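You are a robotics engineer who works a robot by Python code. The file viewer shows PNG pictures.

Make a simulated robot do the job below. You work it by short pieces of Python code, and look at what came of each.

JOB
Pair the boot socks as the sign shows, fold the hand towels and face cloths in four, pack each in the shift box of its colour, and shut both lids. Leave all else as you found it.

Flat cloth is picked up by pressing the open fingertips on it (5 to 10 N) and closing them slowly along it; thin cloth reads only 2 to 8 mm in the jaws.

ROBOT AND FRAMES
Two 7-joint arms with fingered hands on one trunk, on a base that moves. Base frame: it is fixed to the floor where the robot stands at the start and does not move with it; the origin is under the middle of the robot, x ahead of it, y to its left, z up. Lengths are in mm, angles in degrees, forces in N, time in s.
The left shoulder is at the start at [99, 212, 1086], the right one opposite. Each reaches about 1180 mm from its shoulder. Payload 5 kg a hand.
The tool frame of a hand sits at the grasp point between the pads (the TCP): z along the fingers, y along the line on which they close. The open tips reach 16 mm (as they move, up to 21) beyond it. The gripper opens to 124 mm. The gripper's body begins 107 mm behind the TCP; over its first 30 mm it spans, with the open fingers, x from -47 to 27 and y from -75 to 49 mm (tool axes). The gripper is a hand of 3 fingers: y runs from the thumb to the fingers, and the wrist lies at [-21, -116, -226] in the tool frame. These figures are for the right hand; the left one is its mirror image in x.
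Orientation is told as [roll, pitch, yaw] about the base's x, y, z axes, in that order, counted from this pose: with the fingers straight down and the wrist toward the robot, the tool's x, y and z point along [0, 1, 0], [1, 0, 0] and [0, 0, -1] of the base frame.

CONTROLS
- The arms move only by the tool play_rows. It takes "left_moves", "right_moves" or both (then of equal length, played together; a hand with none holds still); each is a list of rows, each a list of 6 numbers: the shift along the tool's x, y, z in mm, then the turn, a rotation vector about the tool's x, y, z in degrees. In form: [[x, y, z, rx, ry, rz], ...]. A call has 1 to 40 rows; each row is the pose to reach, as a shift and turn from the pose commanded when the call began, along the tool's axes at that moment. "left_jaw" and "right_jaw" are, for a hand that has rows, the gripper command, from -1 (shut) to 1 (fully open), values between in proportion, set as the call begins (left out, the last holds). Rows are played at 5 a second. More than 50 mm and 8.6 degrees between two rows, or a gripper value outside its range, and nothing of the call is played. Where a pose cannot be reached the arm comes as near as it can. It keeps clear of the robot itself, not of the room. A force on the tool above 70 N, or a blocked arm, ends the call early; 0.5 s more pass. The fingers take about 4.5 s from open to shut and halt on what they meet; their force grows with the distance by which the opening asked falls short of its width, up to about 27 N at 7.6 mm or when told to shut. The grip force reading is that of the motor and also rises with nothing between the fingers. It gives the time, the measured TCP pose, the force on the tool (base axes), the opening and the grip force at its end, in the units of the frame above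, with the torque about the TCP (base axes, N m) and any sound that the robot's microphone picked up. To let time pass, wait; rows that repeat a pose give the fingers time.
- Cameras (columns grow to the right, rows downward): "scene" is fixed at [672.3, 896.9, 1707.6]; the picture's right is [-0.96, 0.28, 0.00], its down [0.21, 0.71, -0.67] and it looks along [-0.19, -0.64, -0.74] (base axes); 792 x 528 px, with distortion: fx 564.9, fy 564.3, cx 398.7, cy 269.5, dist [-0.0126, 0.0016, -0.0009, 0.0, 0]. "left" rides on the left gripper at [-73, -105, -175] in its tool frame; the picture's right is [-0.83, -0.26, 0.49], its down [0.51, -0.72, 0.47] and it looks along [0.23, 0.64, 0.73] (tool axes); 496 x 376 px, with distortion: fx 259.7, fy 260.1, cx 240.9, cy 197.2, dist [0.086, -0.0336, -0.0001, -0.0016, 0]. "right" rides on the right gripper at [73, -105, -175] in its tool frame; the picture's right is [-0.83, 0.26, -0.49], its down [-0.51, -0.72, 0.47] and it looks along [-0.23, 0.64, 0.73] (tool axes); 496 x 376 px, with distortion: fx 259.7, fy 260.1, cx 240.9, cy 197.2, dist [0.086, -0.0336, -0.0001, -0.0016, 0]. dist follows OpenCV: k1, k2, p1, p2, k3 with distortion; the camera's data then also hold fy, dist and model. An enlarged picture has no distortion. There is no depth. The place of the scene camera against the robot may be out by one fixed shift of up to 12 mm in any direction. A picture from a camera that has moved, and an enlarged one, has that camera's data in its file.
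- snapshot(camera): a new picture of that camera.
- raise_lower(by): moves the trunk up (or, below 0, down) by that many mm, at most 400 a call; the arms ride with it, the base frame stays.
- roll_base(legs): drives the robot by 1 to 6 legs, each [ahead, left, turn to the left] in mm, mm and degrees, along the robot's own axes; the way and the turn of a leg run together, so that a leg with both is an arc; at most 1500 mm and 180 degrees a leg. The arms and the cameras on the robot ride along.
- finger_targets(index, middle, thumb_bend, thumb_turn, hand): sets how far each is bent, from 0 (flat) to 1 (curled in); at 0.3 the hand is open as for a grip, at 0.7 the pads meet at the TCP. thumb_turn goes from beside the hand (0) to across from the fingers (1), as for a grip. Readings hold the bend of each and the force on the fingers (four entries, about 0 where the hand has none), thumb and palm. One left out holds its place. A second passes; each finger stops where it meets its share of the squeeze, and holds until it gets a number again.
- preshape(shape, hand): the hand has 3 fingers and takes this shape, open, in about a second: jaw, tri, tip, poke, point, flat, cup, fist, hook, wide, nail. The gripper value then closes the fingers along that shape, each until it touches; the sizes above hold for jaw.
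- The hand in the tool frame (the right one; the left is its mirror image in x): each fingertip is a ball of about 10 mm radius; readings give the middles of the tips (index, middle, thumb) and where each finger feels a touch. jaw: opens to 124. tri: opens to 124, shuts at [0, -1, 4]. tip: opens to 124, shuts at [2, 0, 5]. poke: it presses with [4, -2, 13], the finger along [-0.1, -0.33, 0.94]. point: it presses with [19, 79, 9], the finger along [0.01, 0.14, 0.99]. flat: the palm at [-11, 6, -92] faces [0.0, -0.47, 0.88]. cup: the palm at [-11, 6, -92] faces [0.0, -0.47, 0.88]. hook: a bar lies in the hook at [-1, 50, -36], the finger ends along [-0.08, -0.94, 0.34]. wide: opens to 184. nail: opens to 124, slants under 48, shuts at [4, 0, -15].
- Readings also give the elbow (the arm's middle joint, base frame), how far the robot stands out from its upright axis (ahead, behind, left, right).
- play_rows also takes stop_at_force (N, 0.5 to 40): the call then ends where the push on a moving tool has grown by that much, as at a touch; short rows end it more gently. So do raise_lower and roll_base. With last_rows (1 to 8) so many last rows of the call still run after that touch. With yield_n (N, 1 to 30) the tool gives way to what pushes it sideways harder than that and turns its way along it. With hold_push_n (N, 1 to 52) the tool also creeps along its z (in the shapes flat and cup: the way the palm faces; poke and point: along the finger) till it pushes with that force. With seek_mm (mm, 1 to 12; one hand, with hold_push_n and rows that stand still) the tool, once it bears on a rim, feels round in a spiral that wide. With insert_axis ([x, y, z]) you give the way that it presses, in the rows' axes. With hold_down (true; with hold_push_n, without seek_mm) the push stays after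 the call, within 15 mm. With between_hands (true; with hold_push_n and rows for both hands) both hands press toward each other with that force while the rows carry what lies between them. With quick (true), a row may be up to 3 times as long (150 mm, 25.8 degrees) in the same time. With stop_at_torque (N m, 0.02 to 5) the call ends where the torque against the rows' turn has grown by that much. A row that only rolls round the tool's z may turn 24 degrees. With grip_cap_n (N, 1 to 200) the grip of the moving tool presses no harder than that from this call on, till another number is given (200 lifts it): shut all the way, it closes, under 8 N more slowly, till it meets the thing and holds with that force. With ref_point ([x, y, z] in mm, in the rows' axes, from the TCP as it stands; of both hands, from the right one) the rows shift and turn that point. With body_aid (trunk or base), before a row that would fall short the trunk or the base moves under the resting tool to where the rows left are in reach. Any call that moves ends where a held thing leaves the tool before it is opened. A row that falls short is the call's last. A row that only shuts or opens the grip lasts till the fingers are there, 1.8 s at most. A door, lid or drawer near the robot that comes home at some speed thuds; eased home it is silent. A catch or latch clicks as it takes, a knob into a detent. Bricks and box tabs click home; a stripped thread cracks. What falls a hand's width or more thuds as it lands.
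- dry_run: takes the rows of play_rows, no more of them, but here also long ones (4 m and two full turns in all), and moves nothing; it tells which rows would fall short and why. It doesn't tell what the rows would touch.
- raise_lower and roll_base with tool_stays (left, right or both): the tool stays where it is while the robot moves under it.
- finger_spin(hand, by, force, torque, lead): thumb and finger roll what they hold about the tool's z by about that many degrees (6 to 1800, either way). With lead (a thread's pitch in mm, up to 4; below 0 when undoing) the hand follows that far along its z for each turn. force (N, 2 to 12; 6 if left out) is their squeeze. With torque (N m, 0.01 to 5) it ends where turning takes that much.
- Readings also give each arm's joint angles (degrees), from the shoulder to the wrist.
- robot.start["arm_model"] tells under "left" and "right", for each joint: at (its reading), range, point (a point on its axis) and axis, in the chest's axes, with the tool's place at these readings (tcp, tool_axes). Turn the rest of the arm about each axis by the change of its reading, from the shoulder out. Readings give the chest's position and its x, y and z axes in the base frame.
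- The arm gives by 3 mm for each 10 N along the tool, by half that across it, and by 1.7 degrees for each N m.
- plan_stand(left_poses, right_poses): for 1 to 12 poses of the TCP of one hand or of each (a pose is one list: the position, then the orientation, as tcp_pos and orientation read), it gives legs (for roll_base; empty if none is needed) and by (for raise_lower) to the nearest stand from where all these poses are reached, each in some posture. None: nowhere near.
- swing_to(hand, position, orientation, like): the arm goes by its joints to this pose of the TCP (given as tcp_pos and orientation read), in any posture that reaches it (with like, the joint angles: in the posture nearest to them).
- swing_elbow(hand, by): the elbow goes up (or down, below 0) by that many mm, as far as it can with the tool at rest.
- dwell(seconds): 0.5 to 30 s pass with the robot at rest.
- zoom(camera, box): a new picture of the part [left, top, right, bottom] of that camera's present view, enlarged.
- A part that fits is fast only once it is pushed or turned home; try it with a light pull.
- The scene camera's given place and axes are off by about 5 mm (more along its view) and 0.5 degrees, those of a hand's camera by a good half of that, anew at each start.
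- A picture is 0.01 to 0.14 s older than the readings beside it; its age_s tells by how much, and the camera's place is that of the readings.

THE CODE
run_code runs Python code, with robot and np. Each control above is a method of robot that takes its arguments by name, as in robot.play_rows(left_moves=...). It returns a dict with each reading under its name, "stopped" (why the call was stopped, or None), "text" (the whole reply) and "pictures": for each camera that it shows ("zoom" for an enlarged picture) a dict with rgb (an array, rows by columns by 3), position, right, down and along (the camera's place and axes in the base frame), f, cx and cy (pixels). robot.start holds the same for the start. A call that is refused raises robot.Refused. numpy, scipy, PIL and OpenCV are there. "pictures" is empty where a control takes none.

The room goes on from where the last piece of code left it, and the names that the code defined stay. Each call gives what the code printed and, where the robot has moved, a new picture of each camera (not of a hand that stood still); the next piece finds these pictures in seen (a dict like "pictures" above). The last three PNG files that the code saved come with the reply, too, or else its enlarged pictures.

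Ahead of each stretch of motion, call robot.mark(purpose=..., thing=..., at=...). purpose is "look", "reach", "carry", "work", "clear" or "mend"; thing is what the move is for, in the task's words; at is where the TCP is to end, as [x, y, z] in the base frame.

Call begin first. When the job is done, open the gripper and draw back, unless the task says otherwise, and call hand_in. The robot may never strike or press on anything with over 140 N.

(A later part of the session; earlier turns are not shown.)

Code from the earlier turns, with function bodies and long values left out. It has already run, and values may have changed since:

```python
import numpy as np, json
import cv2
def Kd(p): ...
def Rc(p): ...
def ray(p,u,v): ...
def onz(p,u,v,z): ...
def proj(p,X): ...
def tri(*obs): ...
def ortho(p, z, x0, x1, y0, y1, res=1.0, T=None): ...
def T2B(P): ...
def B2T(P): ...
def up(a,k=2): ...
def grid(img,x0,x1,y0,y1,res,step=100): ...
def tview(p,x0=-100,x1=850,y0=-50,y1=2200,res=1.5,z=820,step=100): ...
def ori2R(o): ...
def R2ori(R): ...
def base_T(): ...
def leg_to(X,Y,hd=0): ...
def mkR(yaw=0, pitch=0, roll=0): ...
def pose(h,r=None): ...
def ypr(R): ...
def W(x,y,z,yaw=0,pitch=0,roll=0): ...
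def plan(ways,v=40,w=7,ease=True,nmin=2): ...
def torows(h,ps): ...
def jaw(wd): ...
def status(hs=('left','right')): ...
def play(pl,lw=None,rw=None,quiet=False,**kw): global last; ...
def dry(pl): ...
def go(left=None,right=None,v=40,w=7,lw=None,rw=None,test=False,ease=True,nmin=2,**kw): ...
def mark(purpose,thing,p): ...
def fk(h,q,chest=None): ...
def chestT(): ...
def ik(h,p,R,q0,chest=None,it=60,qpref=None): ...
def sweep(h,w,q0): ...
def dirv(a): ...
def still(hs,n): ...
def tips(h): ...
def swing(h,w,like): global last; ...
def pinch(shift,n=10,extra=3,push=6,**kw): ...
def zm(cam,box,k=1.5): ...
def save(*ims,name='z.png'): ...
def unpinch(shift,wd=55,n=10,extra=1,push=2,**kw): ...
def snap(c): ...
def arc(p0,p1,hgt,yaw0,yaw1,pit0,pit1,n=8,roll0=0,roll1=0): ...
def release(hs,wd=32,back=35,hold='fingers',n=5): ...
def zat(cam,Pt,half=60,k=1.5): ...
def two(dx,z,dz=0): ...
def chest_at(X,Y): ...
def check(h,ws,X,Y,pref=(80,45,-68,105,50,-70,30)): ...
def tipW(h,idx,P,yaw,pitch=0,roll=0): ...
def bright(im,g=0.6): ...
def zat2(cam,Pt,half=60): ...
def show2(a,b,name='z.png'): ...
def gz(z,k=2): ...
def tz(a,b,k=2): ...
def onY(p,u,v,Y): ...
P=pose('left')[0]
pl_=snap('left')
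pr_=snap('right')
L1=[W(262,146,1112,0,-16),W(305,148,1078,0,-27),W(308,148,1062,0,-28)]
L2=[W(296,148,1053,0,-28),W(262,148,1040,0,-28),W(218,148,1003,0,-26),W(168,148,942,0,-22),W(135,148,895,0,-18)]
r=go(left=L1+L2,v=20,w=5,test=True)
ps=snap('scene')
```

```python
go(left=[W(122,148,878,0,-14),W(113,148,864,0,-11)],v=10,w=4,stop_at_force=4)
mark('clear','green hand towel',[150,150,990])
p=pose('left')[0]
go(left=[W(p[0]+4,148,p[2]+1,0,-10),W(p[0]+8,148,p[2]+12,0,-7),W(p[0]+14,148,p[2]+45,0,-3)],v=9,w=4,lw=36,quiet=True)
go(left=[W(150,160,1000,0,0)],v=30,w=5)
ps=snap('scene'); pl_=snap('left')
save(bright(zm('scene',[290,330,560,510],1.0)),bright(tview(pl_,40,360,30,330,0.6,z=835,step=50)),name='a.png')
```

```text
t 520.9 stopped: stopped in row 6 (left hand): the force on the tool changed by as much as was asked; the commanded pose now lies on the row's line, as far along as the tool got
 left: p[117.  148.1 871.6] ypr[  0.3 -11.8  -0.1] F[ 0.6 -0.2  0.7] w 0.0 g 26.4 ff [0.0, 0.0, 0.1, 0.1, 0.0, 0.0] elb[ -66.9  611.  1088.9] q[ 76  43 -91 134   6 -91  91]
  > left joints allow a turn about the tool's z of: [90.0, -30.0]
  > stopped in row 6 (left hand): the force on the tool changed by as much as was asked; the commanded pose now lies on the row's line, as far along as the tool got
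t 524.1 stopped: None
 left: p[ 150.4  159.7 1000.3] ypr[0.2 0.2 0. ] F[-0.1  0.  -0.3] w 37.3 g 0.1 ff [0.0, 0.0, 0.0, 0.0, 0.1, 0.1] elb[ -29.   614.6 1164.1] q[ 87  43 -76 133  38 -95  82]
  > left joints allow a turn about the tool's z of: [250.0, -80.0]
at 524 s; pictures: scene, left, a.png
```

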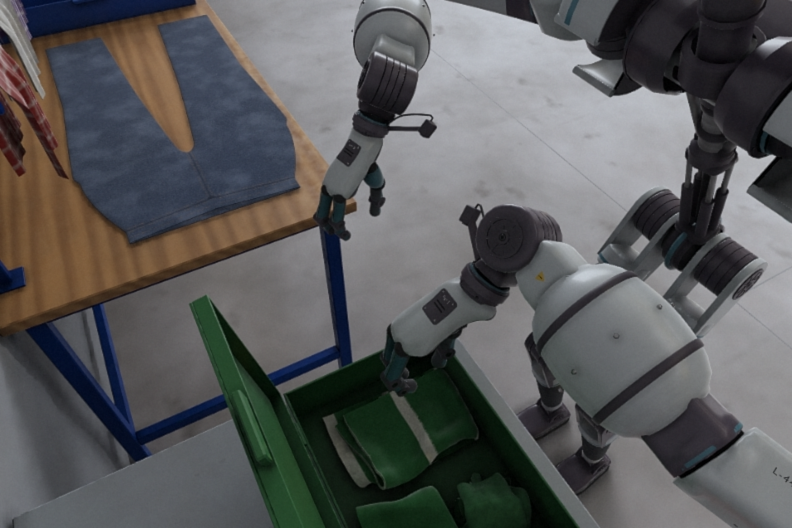

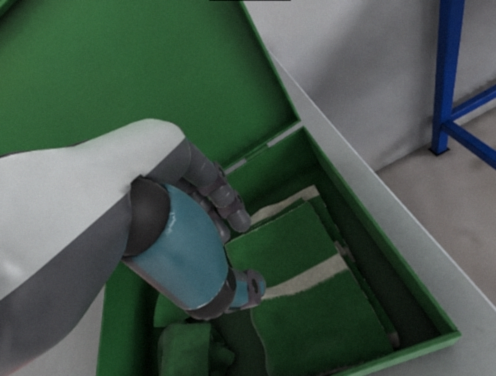

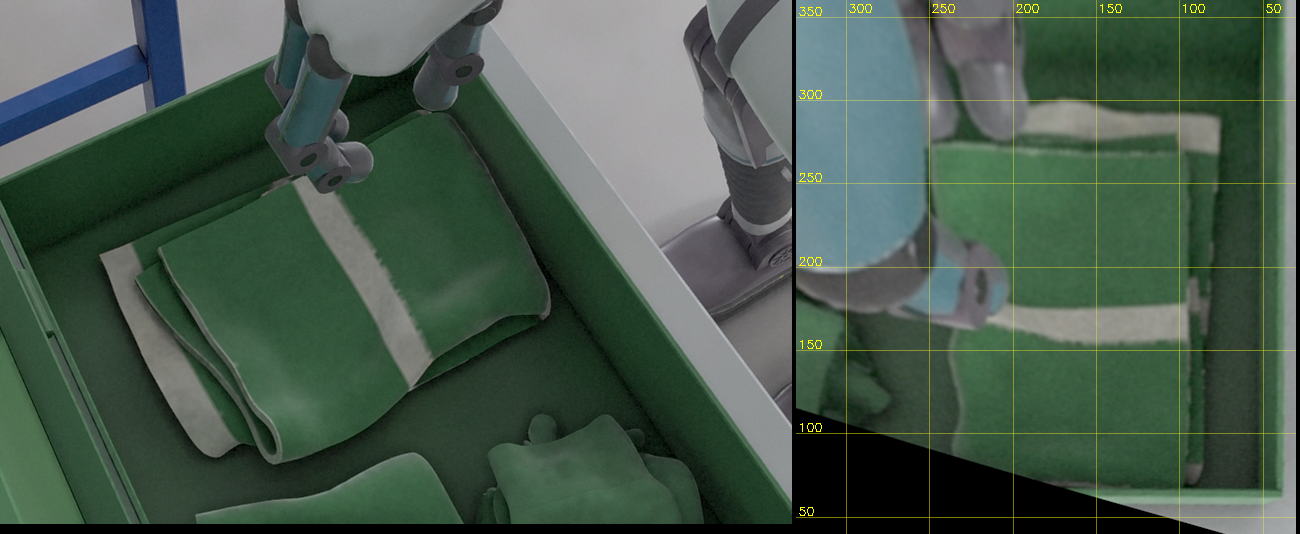

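```python
mark('reach','red hand towel',[400,1250,1050])
last=robot.roll_base(legs=[leg_to(-350,1040)]); status(); print(base_T())
L=[W(380,1290,1060,10,8)]; R_=[W(380,1060,1030,25,0)]
r=go(left=L,right=R_,v=40,w=8,test=True); print(r['text'][:200])
```

```text
t 532.9 stopped: None
 left: p[ 215.2 1116.4 1000.2] ypr[ 0.7  0.2 -0. ] F[ 0.2  0.2 -0.3] w 37.3 g 0.0 ff [0.0, 0.1, 0.0, 0.0, 0.0, 0.0] elb[  30.4 1570.4 1164.8] q[ 87  43 -76 133  38 -95  82]
 right: p[154.2 778.2 985.7] ypr[12.7  6.1  0. ] F[-0.2 -0.5 -0.5] w 54.1 g 0.0 ff [0.1, 0.0, 0.0, 0.0, 0.0, 0.1] elb[-185.9  377.8 1249.8] q[ 77  79 -68 138  54 -67  52]
(array([-361.1, 1053.3]), 0.6500000000000004)
dry 11 rows: every row is in reach
left fingertips at the last pose, as now bent (base frame): [[523.0, 1638.0, 1051.0], [514.0, 1659.0, 1051.0], [468.0, 1624.0, 1061.0]]
right fingertips at the last pose, as now bent (base frame): [[569.0, 1440.0, 1025.0], [583.0, 1421.0, 1025.0], [513.0, 1387.0, 1026.0]]
every row is in reach
left fingertips at the last pose, as now bent (base frame): [[523.0, 1638.0, 1051.0], [514.0, 1659.0, 1051.0], [468.0, 1624.0, 1061.0]]
right fingertips at the last pose, as now
at 533 s; pictures: scene, right, left
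```

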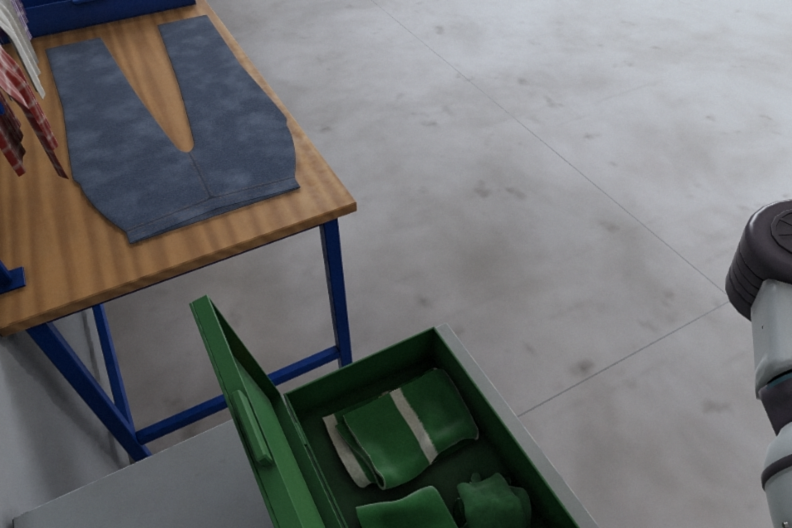

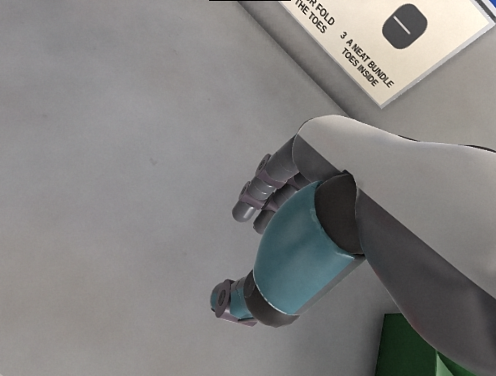

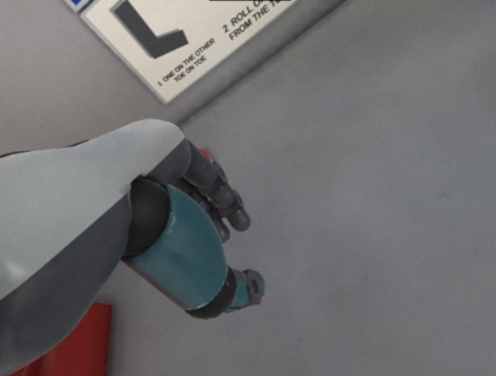

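```python
L=[W(295,1390,1030,8,0)]; R_=[W(450,1140,985,20,0)]
r=go(left=L,right=R_,v=40,w=8,test=True); print(r['text'][:100])
if 'every row' in r['text']:
    mark('reach','red hand towel',[510,1225,840])
    go(left=L,right=R_,v=40,w=8,lw=45,rw=45)
    pl_=snap('left'); pr_=snap('right')
    save(bright(tview(pr_,400,780,1130,1560,0.55,z=826,step=50)),bright(tview(pl_,400,780,1130,1560,0.6,z=824,step=50)),name='a.png')
    save(bright(zat('right',[570,1330,830],110,1.5)),bright(zat('left',[570,1330,830],90,1.5)),name='b.png')
```

```text
dry 14 rows: every row is in reach
left fingertips at the last pose, as now bent (base frame): [[419.0, 1717.0, 1025.0], [411.0, 1738.0, 1025.0], [363.0, 1704.0, 1027.0]]
right fingertips at the last pose, as now bent (base frame): [[622.0, 1531.0, 980.0], [635.0, 1510.0, 980.0], [563.0, 1483.0, 981.0]]
every row is in reach
left fingertips at the last pose, as now bent (base frame): [[419.0, 1717.0, 1
t 536.2 stopped: None
 left: p[ 294.8 1390.5 1029.7] ypr[7.6 0.  0.1] F[ 0.1 -0.2 -0.2] w 44.2 g 0.1 ff [0.0, 0.0, 0.0, 0.0, 0.1, 0.0] elb[-138.3 1705.8 1240. ] q[ 86  71 -69 122  51 -73  61]
 right: p[ 450.  1140.5  985.2] ypr[19.8  0.2 -0.2] F[-0.6 -0.6  0. ] w 45.9 g 0.0 ff [0.1, 0.1, 0.1, 0.1, 0.0, 0.0] elb[ 130.   700.6 1156. ] q[ 90  22 -73  90  44 -73  47]
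  > left joints allow a turn about the tool's z of: [220.0, -110.0]
  > right joints allow a turn about the tool's z of: [150.0, -140.0]
at 536 s; pictures: scene, right, left, a.png, b.png
```

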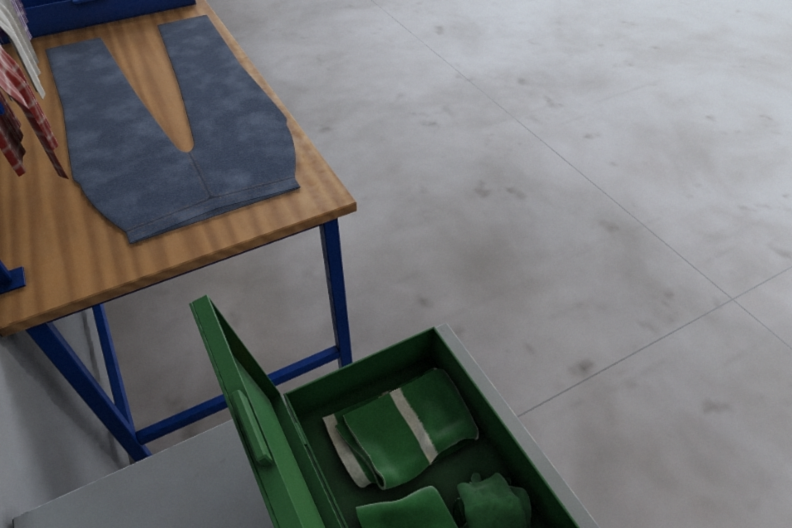

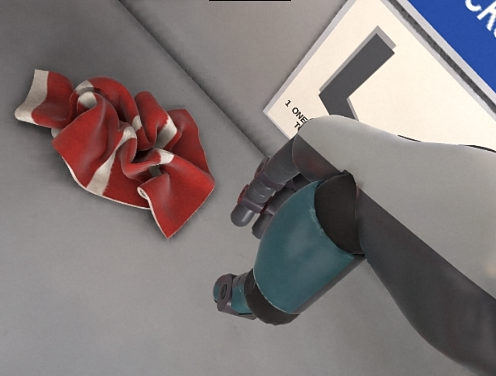

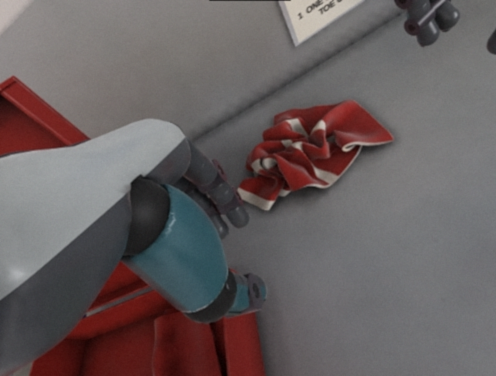

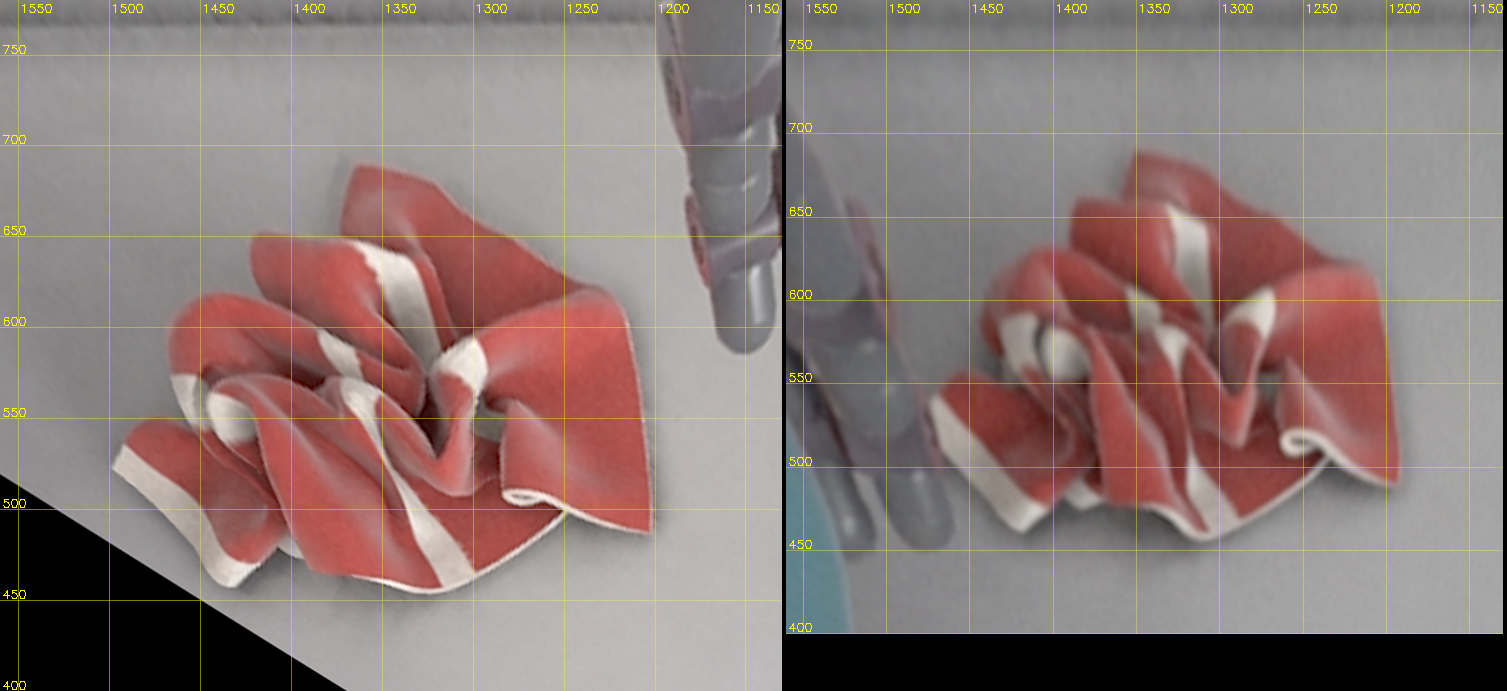

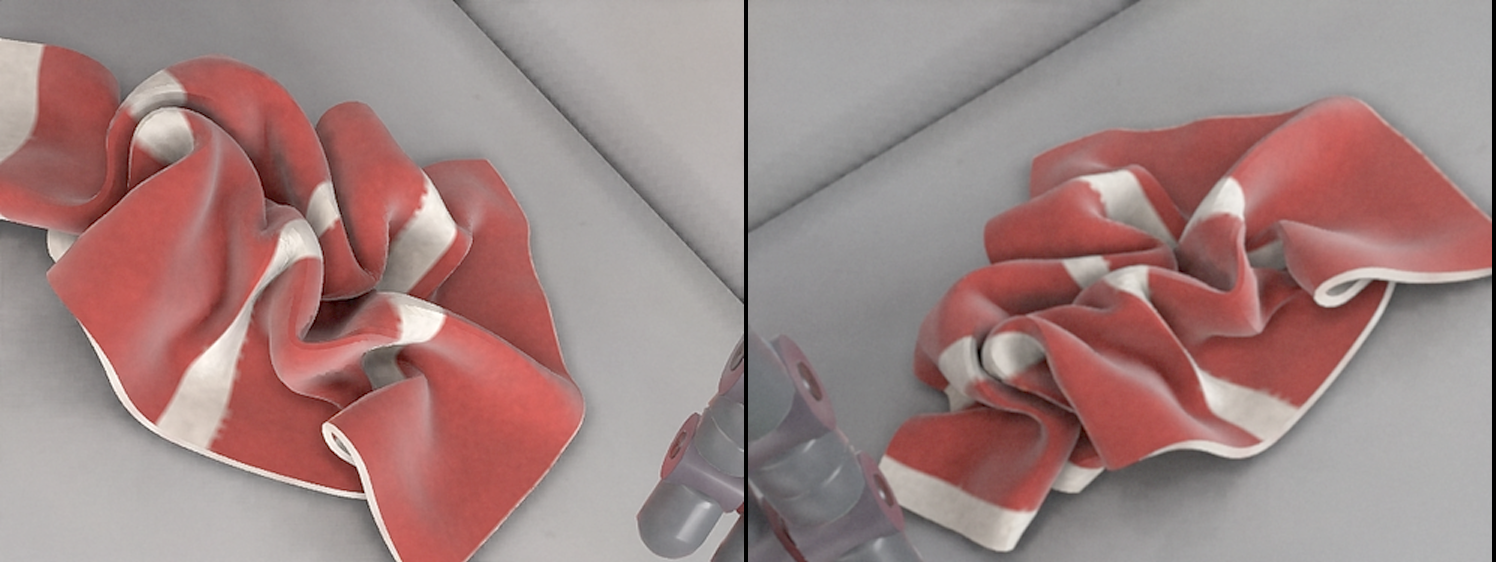

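```python
go(right=[W(505,1205,905,9,-1),W(525,1226,872,5,-1.5),W(526,1226,850,5,-1.5)],v=25,w=6,quiet=True)
play(still(['right'],6),hold_push_n=5)
print(tips('right'))
a=bright(zat('right',[530,1250,830],110,1.5))
p,R=pose('right')
mark('work','red hand towel',p+[-25,-85,0])
n=8
play({'right':[(p+np.array([-25,-85,0])*(1-np.cos(np.pi*(i+1)/n))/2,R) for i in range(n)]},hold_push_n=5)
b=bright(zat('right',[510,1200,830],130,1.5)); save(a,b,name='a.png')
```

```text
t 539.9 stopped: None
 right: p[ 525.8 1227.5  841.1] ypr[ 5.5 -1.5  0.3] F[ 0.1 -0.6  4.8] w 46.2 g 0.1 ff [0.0, 0.0, 0.1, 0.0, 0.0, 0.1] elb[ 131.2  849.7 1105. ] q[ 85   4 -77  60  30 -63  59]
  > left_mean force: [-0.08, -0.01, -0.21]
  > right_mean force: [-0.13, -0.29, 0.56]
  > right joints allow a turn about the tool's z of: [60.0, -80.0]
[[ 557.1 1238.6  837.4]
 [ 559.2 1214.3  837.1]
 [ 493.2 1224.8  836.8]]
t 542.1 stopped: None
 right: p[ 500.8 1143.4  840.5] ypr[ 5.4 -1.5  0.5] F[-0.3  0.1  4.4] w 41.6 g 3.0 ff [0.1, 0.0, 0.0, 0.1, 0.1, 0.0] elb[ 115.   757.  1088.1] q[ 82  15 -75  74  30 -66  59]
  > right joints allow a turn about the tool's z of: [90.0, -100.0]
at 542 s; pictures: scene, right, a.png
```

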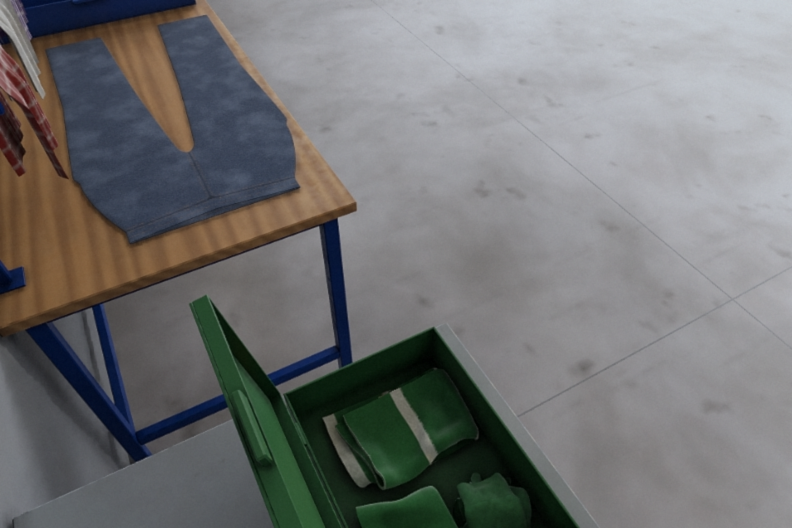

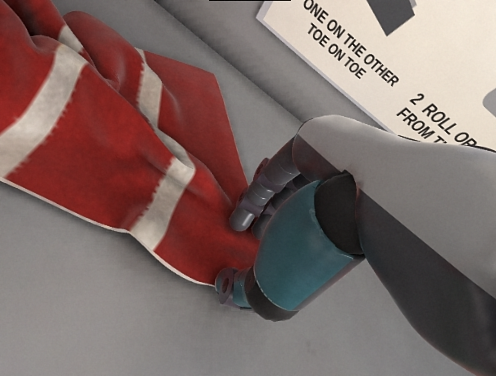

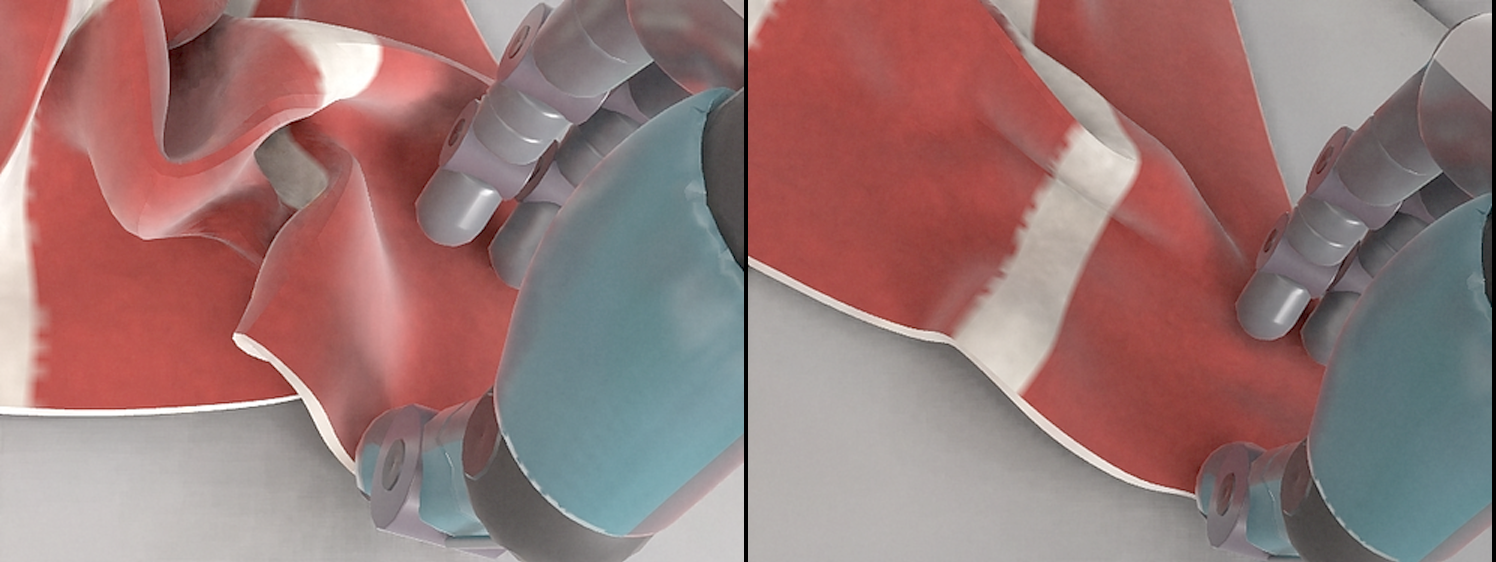

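```python
pr_=snap('right'); print(tips('right'))
im=bright(tview(pr_,420,620,1080,1300,0.35,z=826,step=20))
for t in tips('right'): cv2.circle(im,(int((1300-t[1])/.35),int((620-t[0])/.35)),4,(0,255,0),-1)
pl_=snap('left')
save(im,bright(tview(pl_,380,760,1080,1520,0.66,z=824,step=50)),name='a.png')
```

```text
[[ 526.5 1154.1  836.8]
 [ 533.7 1131.3  836.5]
 [ 474.  1140.8  837.2]]
at 542 s; pictures: a.png
```

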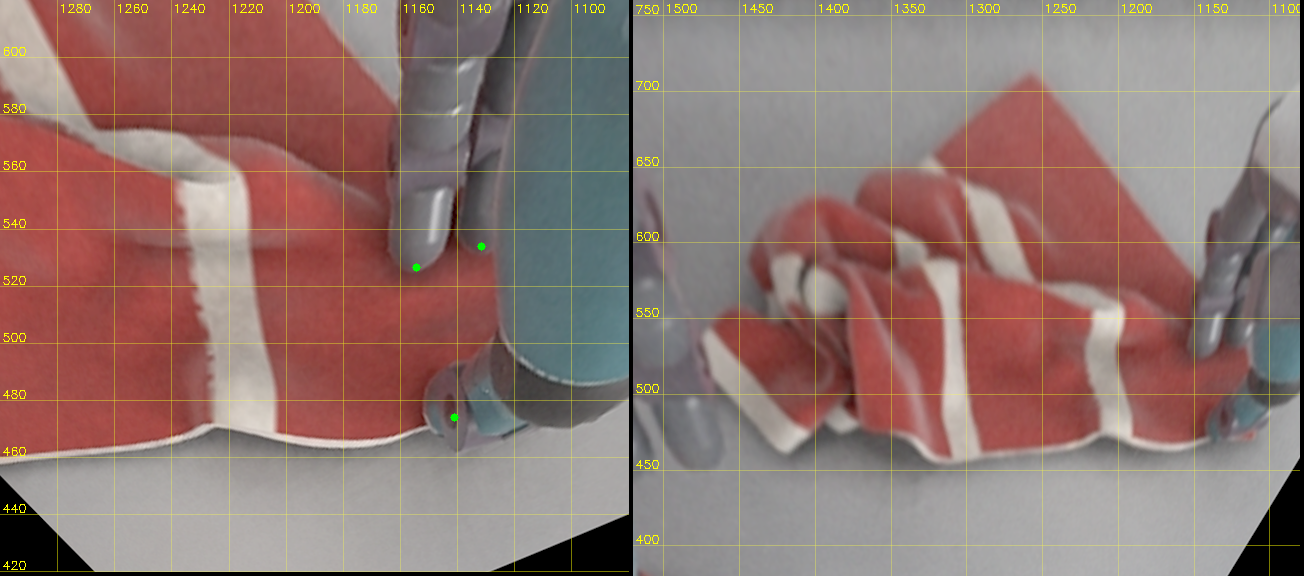

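```python
pinch({'right':14},n=8,extra=3,push=7)
mark('work','red hand towel',[440,860,880])
go(right=[W(508,1120,875,4,0)],v=16,w=5,quiet=True)
a=bright(zat('right',pose('right')[0],90,1.3)); print(last['stopped'],last['right_width'])
go(right=[W(470,1000,885,2,0),W(440,880,885,0,0)],v=26,w=5)
pl_=snap('left'); pr_=snap('right')
save(a,bright(tview(pl_,300,760,800,1500,0.9,z=824,step=50)),name='a.png')
save(bright(zat('left',[500,1280,830],120,1.6)),name='b.png')
```

```text
t 544.7 stopped: None
 right: p[ 513.6 1145.8  840.8] ypr[ 5.5 -1.6  0.5] F[-2.6  0.9  6.9] w 5.6 g 26.9 ff [0.0, 0.0, 0.0, 0.1, 0.0, 0.1] elb[ 118.   766.6 1089.8] q[ 82  14 -74  72  30 -65  58]
  > left_mean force: [0.03, 0.22, 0.11]
  > right_mean force: [-2.43, -0.73, 7.67]
  > right joints allow a turn about the tool's z of: [90.0, -100.0]
None 2.0
t 548.7 stopped: None
 right: p[440.7 879.9 885.1] ypr[0.1 0.2 0. ] F[-0.  -0.2 -0.9] w 2.0 g 26.8 ff [0.0, 0.1, 0.0, 0.1, 0.0, 0.0] elb[  19.6  538.5 1118. ] q[ 78  44 -69  98  37 -68  56]
  > right joints allow a turn about the tool's z of: [130.0, -200.0]
at 549 s; pictures: scene, right, a.png, b.png
```

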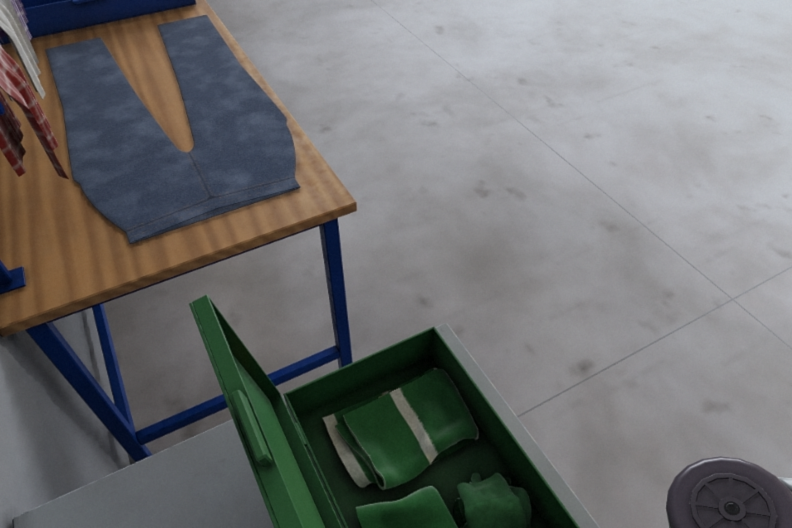

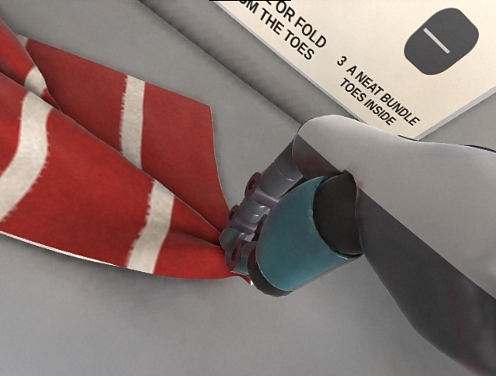

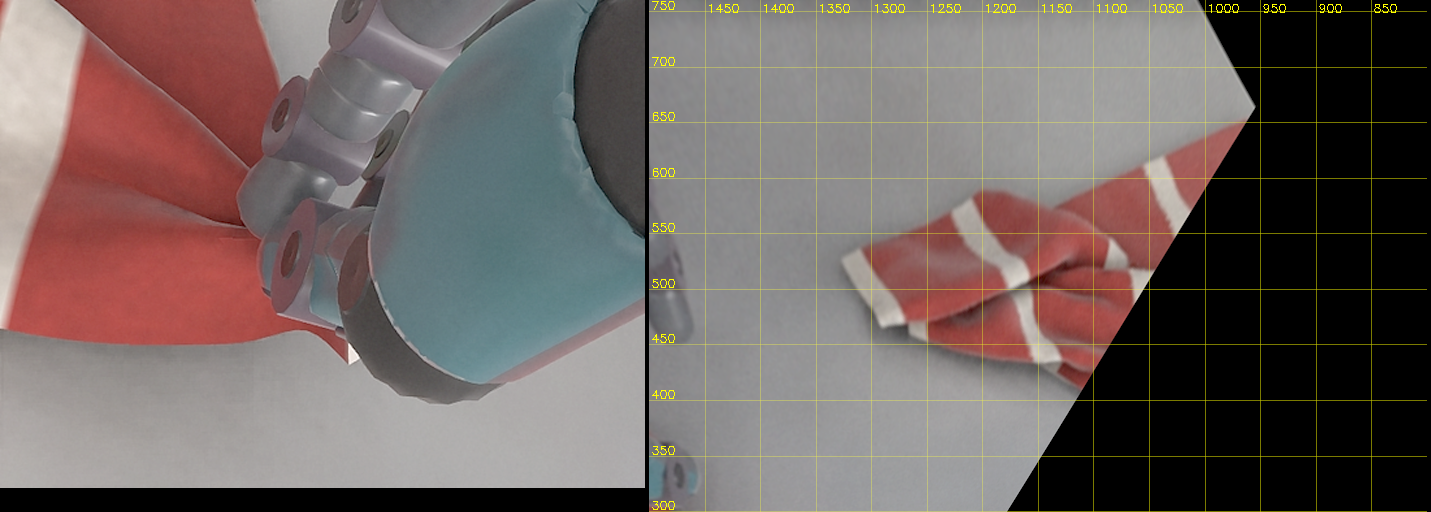

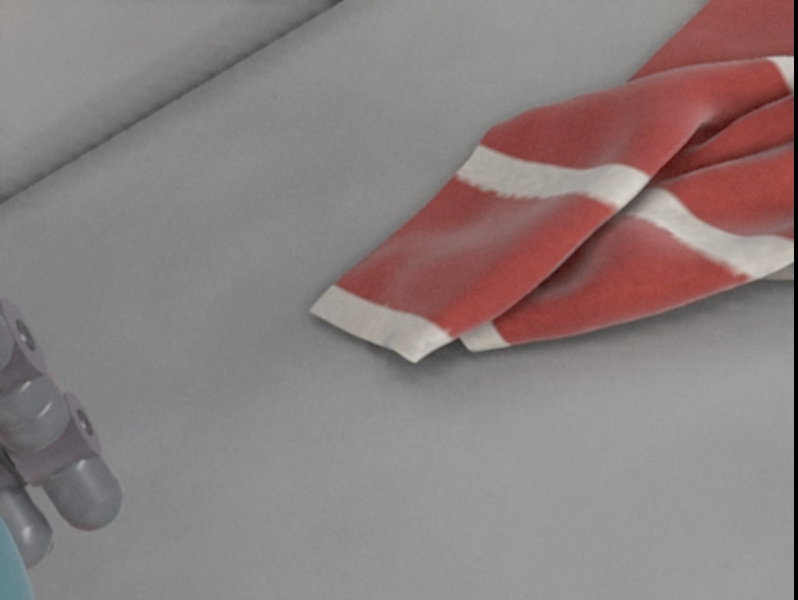

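```python
save(bright(zat('left',[495,1290,830],42,1.55)),bright(zat('left',[470,1170,830],55,1.5)),name='a.png')
save(bright(tview(pr_,350,750,840,1300,0.55,z=826,step=50)),bright(zm('right',[0,0,250,190],1.3)),name='b.png')
```

```text
at 549 s; pictures: a.png, b.png
```

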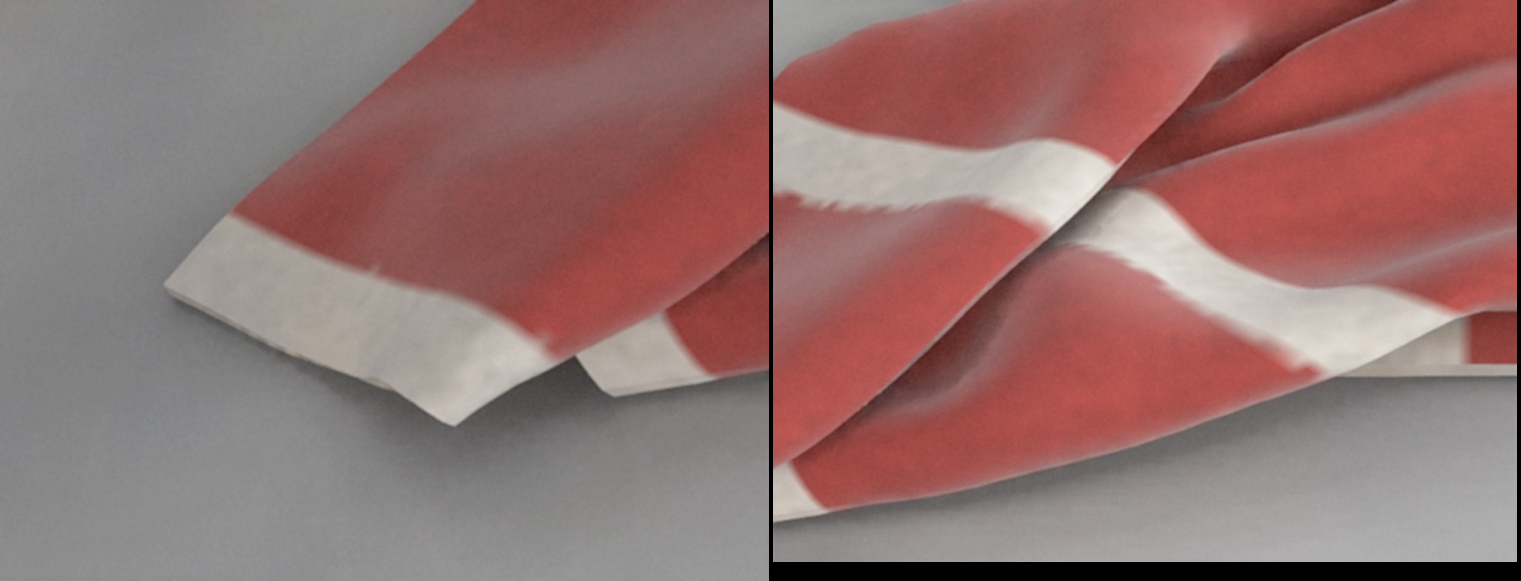

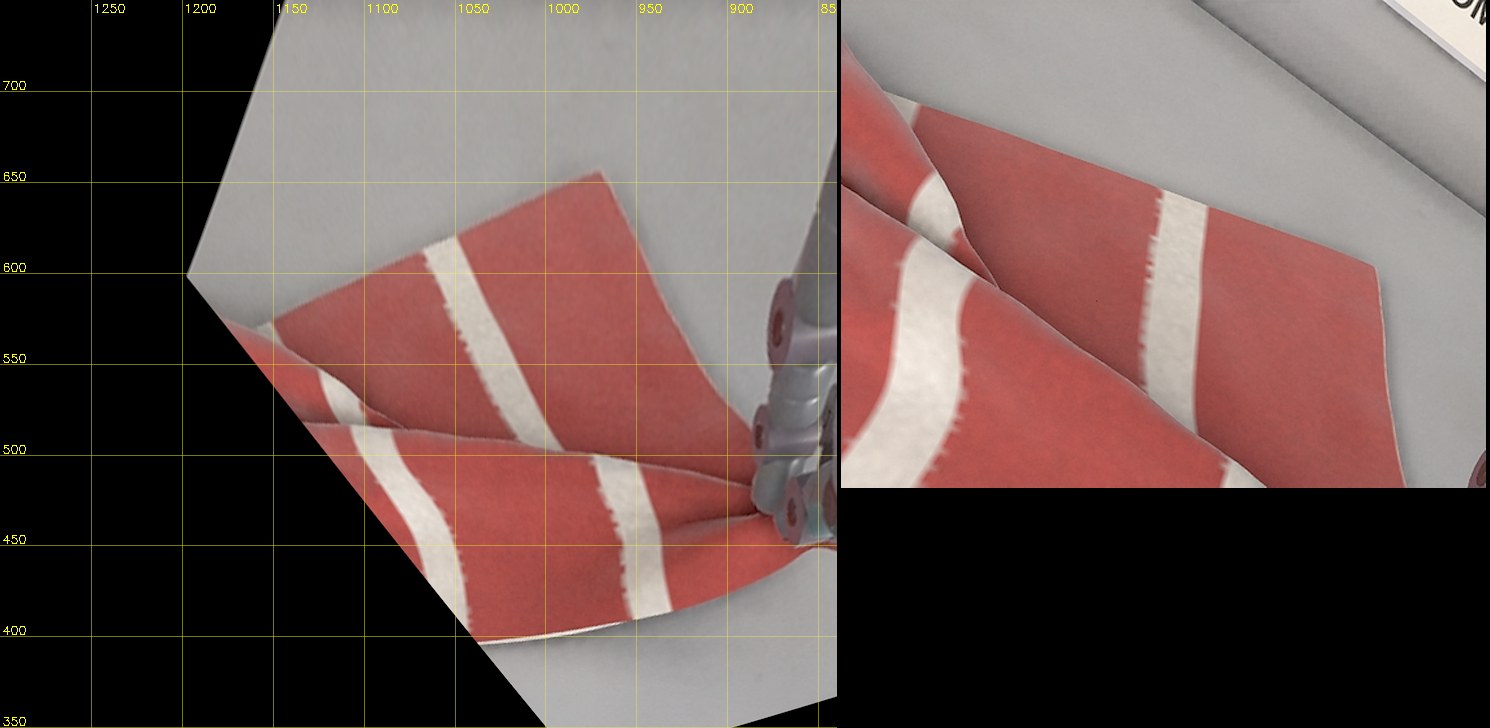

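```python
mark('reach','red hand towel',[609,982,845])
L1=[W(360,1365,990,14,2)]; R1=[W(420,890,853,0,0)]
L2=[W(375,1360,982,15,2),W(420,1340,955,20,5),W(470,1318,928,25,8),W(492,1308,915,28,10)]
R2=[W(420,890,857,0,0),W(430,892,895,2,0),W(520,925,925,14,0),W(590,948,912,24,0)]
r=go(left=L1+L2,right=R1+R2,v=26,w=6,test=True); print(r['text'][:100])
if 'every row' in r['text']:
    go(left=L1,right=R1,v=30,w=6,quiet=True)
    go(left=L2,right=R2,v=24,w=6,rw=45)
    pl_=snap('left'); pr_=snap('right')
    save(bright(tview(pl_,380,720,1080,1420,0.5,z=824,step=50)),bright(tview(pr_,380,720,860,1200,0.5,z=825,step=50)),name='a.png')
```

```text
dry 15 rows: every row is in reach
left fingertips at the last pose, as now bent (base frame): [[629.0, 1690.0, 905.0], [614.0, 1709.0, 905.0], [576.0, 1655.0, 918.0]]
right fingertips at the last pose, as now bent (base frame): [[771.0, 1357.0, 908.0], [790.0, 1338.0, 910.0], [769.0, 1343.0, 911.0]]
every row is in reach
left fingertips at the last pose, as now bent (base frame): [[629.0, 1690.0, 9
t 553.4 stopped: None
 left: p[ 492.6 1307.6  915.9] ypr[28.   9.8 -0.1] F[-0.2  0.2 -0.1] w 44.2 g 0.1 ff [0.0, 0.1, 0.0, 0.0, 0.0, 0.1] elb[  52.1 1544.1 1164. ] q[ 88  39 -72  82  47 -80  69]
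 right: p[590.4 947.2 912.4] ypr[23.6 -0.1  0.1] F[-0.4 -0.2 -0.4] w 43.6 g 0.1 ff [0.0, 0.0, 0.1, 0.0, 0.0, 0.1] elb[ 111.1  656.5 1149. ] q[ 88  27 -69  65  60 -54  14]
  > left joints allow a turn about the tool's z of: [130.0, -110.0]
  > right joints allow a turn about the tool's z of: [110.0, -60.0]
at 553 s; pictures: scene, right, left, a.png
```

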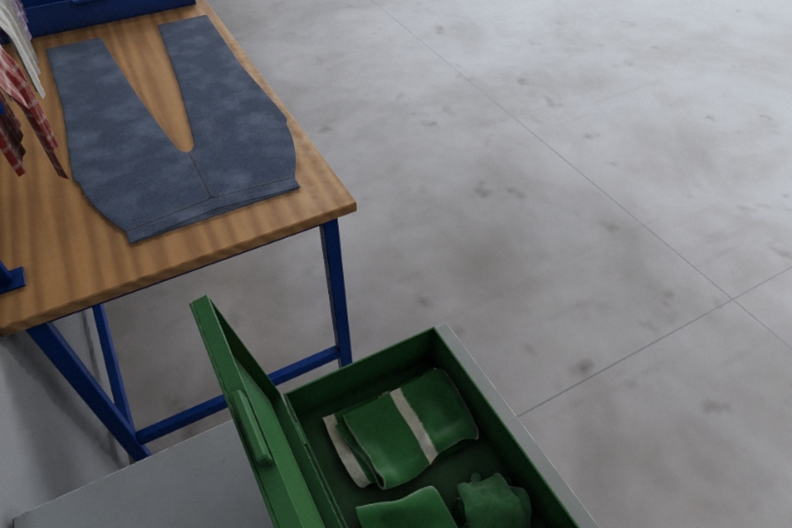

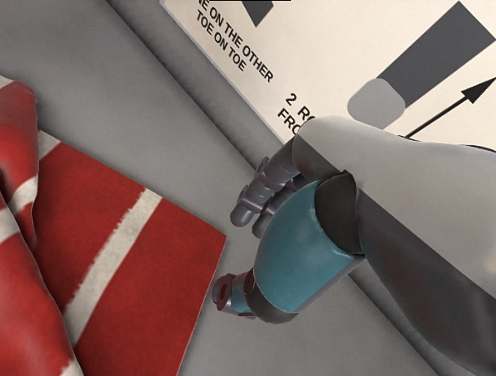

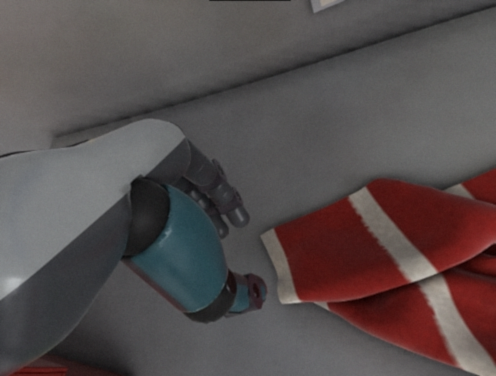

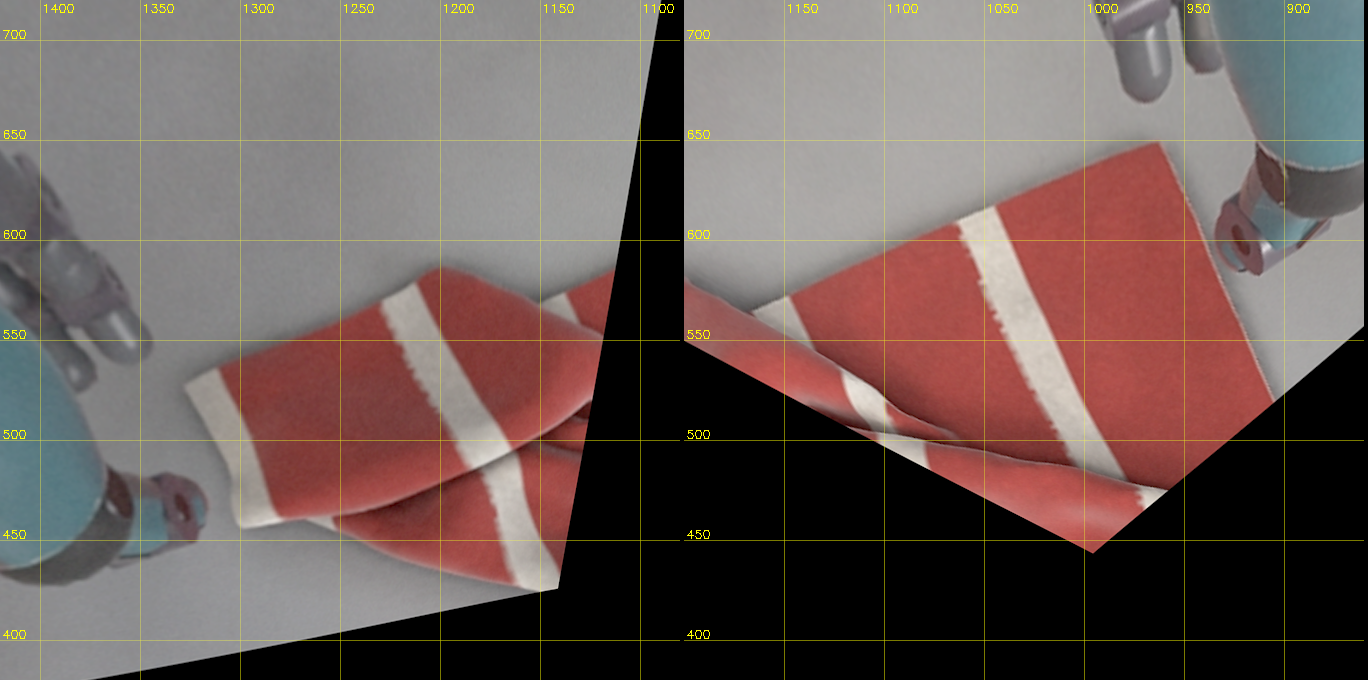

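```python
F=slice(0,2); n_=dirv(24.5); print(n_)
P0=np.array([532,1303,0.])
go(left=[tipW('left',F,P0+[0,0,865],24.5,14),tipW('left',F,P0+[0,0,838],24.5,14)],v=20,w=5,quiet=True)
play(still(['left'],4),hold_push_n=4); print(tips('left'))
a=bright(zat('left',[520,1290,830],100,1.5))
p,R=pose('left'); d=np.array([np.cos(np.radians(24.5)),np.sin(np.radians(24.5)),0])*90
mark('work','red hand towel',p+d); n=8
play({'left':[(p+d*(1-np.cos(np.pi*(i+1)/n))/2,R) for i in range(n)]},hold_push_n=4); print(tips('left'))
pl_=snap('left'); pr_=snap('right')
save(a,bright(tview(pl_,420,720,1120,1420,0.5,z=824,step=50)),name='a.png')
save(bright(tview(pr_,420,720,860,1200,0.5,z=825,step=50)),name='b.png')
```

```text
[0.9 0.4 0. ]
t 556.1 stopped: None
 left: p[ 504.5 1286.8  844.2] ypr[24.6 14.1  0. ] F[0.  0.2 1.3] w 44.2 g 0.0 ff [0.0, 0.1, 0.0, 0.0, 0.0, 0.0] elb[  66.  1509.2 1136.9] q[ 85  34 -73  73  49 -75  64]
  > left_mean force: [0.11, 0.22, 0.5]
  > right_mean force: [-0.21, -0.35, -0.43]
  > left joints allow a turn about the tool's z of: [100.0, -80.0]
[[ 535.4 1291.1  832.4]
 [ 525.  1313.9  831.6]
 [ 474.9 1273.7  849.2]]
t 558.2 stopped: None
 left: p[ 584.  1320.8  842.7] ypr[24.3 13.6 -0.3] F[-4.3 -2.2 12.4] w 44.2 g 0.0 ff [0.1, 0.0, 0.0, 0.0, 0.0, 0.0] elb[ 103.5 1447.7 1146.2] q[ 88  26 -71  51  51 -68  51]
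  > left joints allow a turn about the tool's z of: [60.0, -50.0]
[[ 613.7 1325.2  830.5]
 [ 605.5 1347.4  830.2]
 [ 554.3 1307.8  847.4]]
at 558 s; pictures: scene, left, a.png, b.png
```

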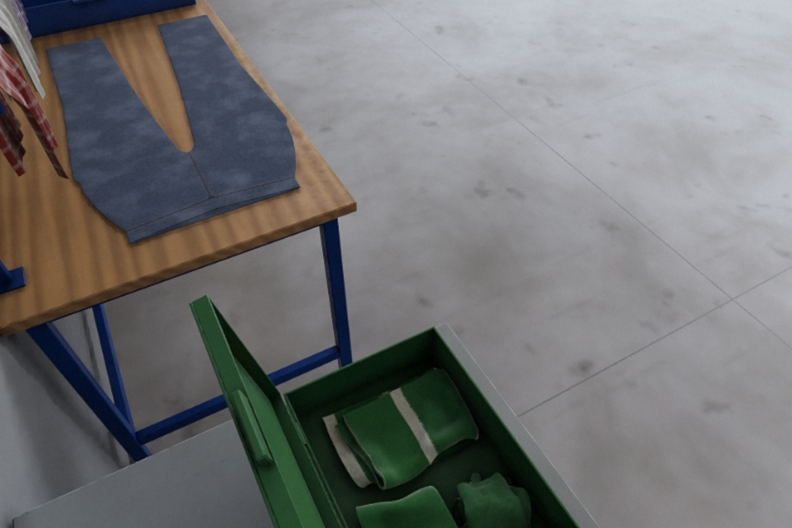

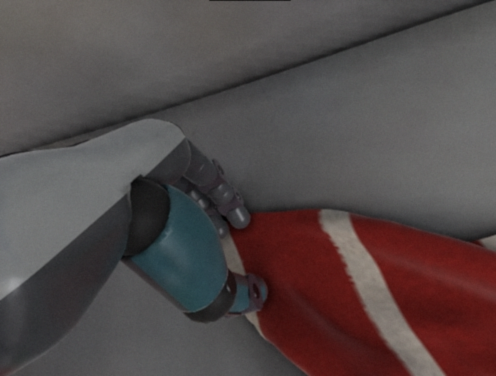

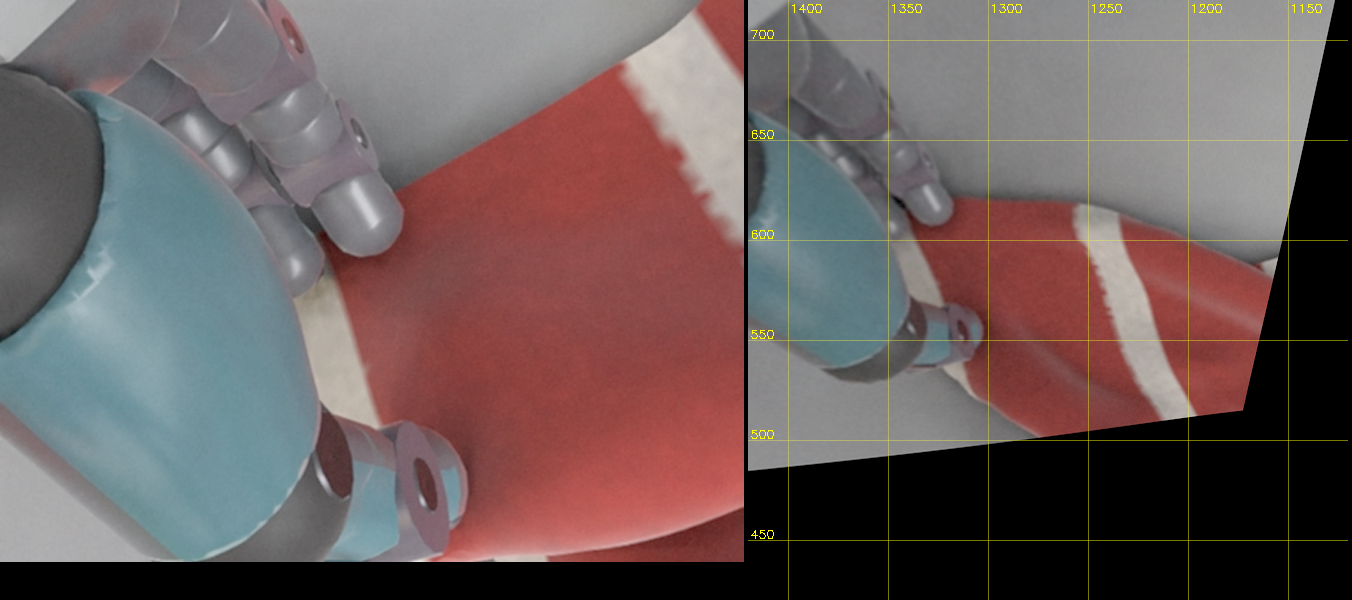

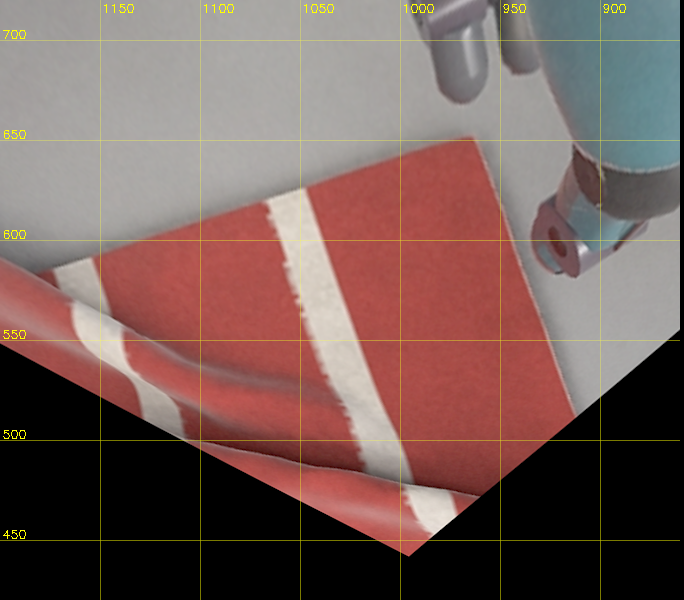

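```python
Pf=tips('left')[:2].mean(0); Pf[2]=832.5
mark('reach','red hand towel',[606,980,841])
go(left=[tipW('left',F,Pf,24.5,6),tipW('left',F,Pf+[0,0,1],24.5,-1.5)],right=[W(604,975,875,20,-1.5),W(606,980,846,19,-1.5)],v=18,w=4,quiet=True)
play(still(['left','right'],5),hold_push_n=7)
print(tips('left'),tips('right'))
a=bright(zat('left',[585,1310,822],100,1.4)); b=bright(zat('right',[610,980,822],100,1.4)); save(a,b,name='a.png')
```

```text
t 562.4 stopped: None
 left: p[ 583.  1321.9  835.3] ypr[24.6 -1.   0. ] F[1.2 1.  7.3] w 31.7 g 0.8 ff [0.1, 0.0, 0.1, 0.0, 0.0, 0.0] elb[  75.5 1487.7 1128.1] q[ 84  31 -74  65  35 -63  66]
 right: p[606.9 980.  840.7] ypr[19.3 -1.  -0.1] F[-0.2 -1.3  6.7] w 44.6 g 0.0 ff [0.1, 0.0, 0.0, 0.0, 0.0, 0.0] elb[ 118.2  707.1 1120.1] q[ 85  21 -71  56  54 -48  19]
  > left_mean force: [1.21, 0.98, 6.76]
  > right_mean force: [0.01, -0.77, 4.31]
  > left joints allow a turn about the tool's z of: [90.0, -70.0]
  > right joints allow a turn about the tool's z of: [90.0, -50.0]
[[ 612.1 1325.6  830.9]
 [ 599.8 1347.2  830.5]
 [ 562.6 1312.7  832.4]] [[634.5 999.2 836.2]
 [642.2 976.2 836.2]
 [575.4 968.5 836.5]]
at 562 s; pictures: scene, right, left, a.png
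```

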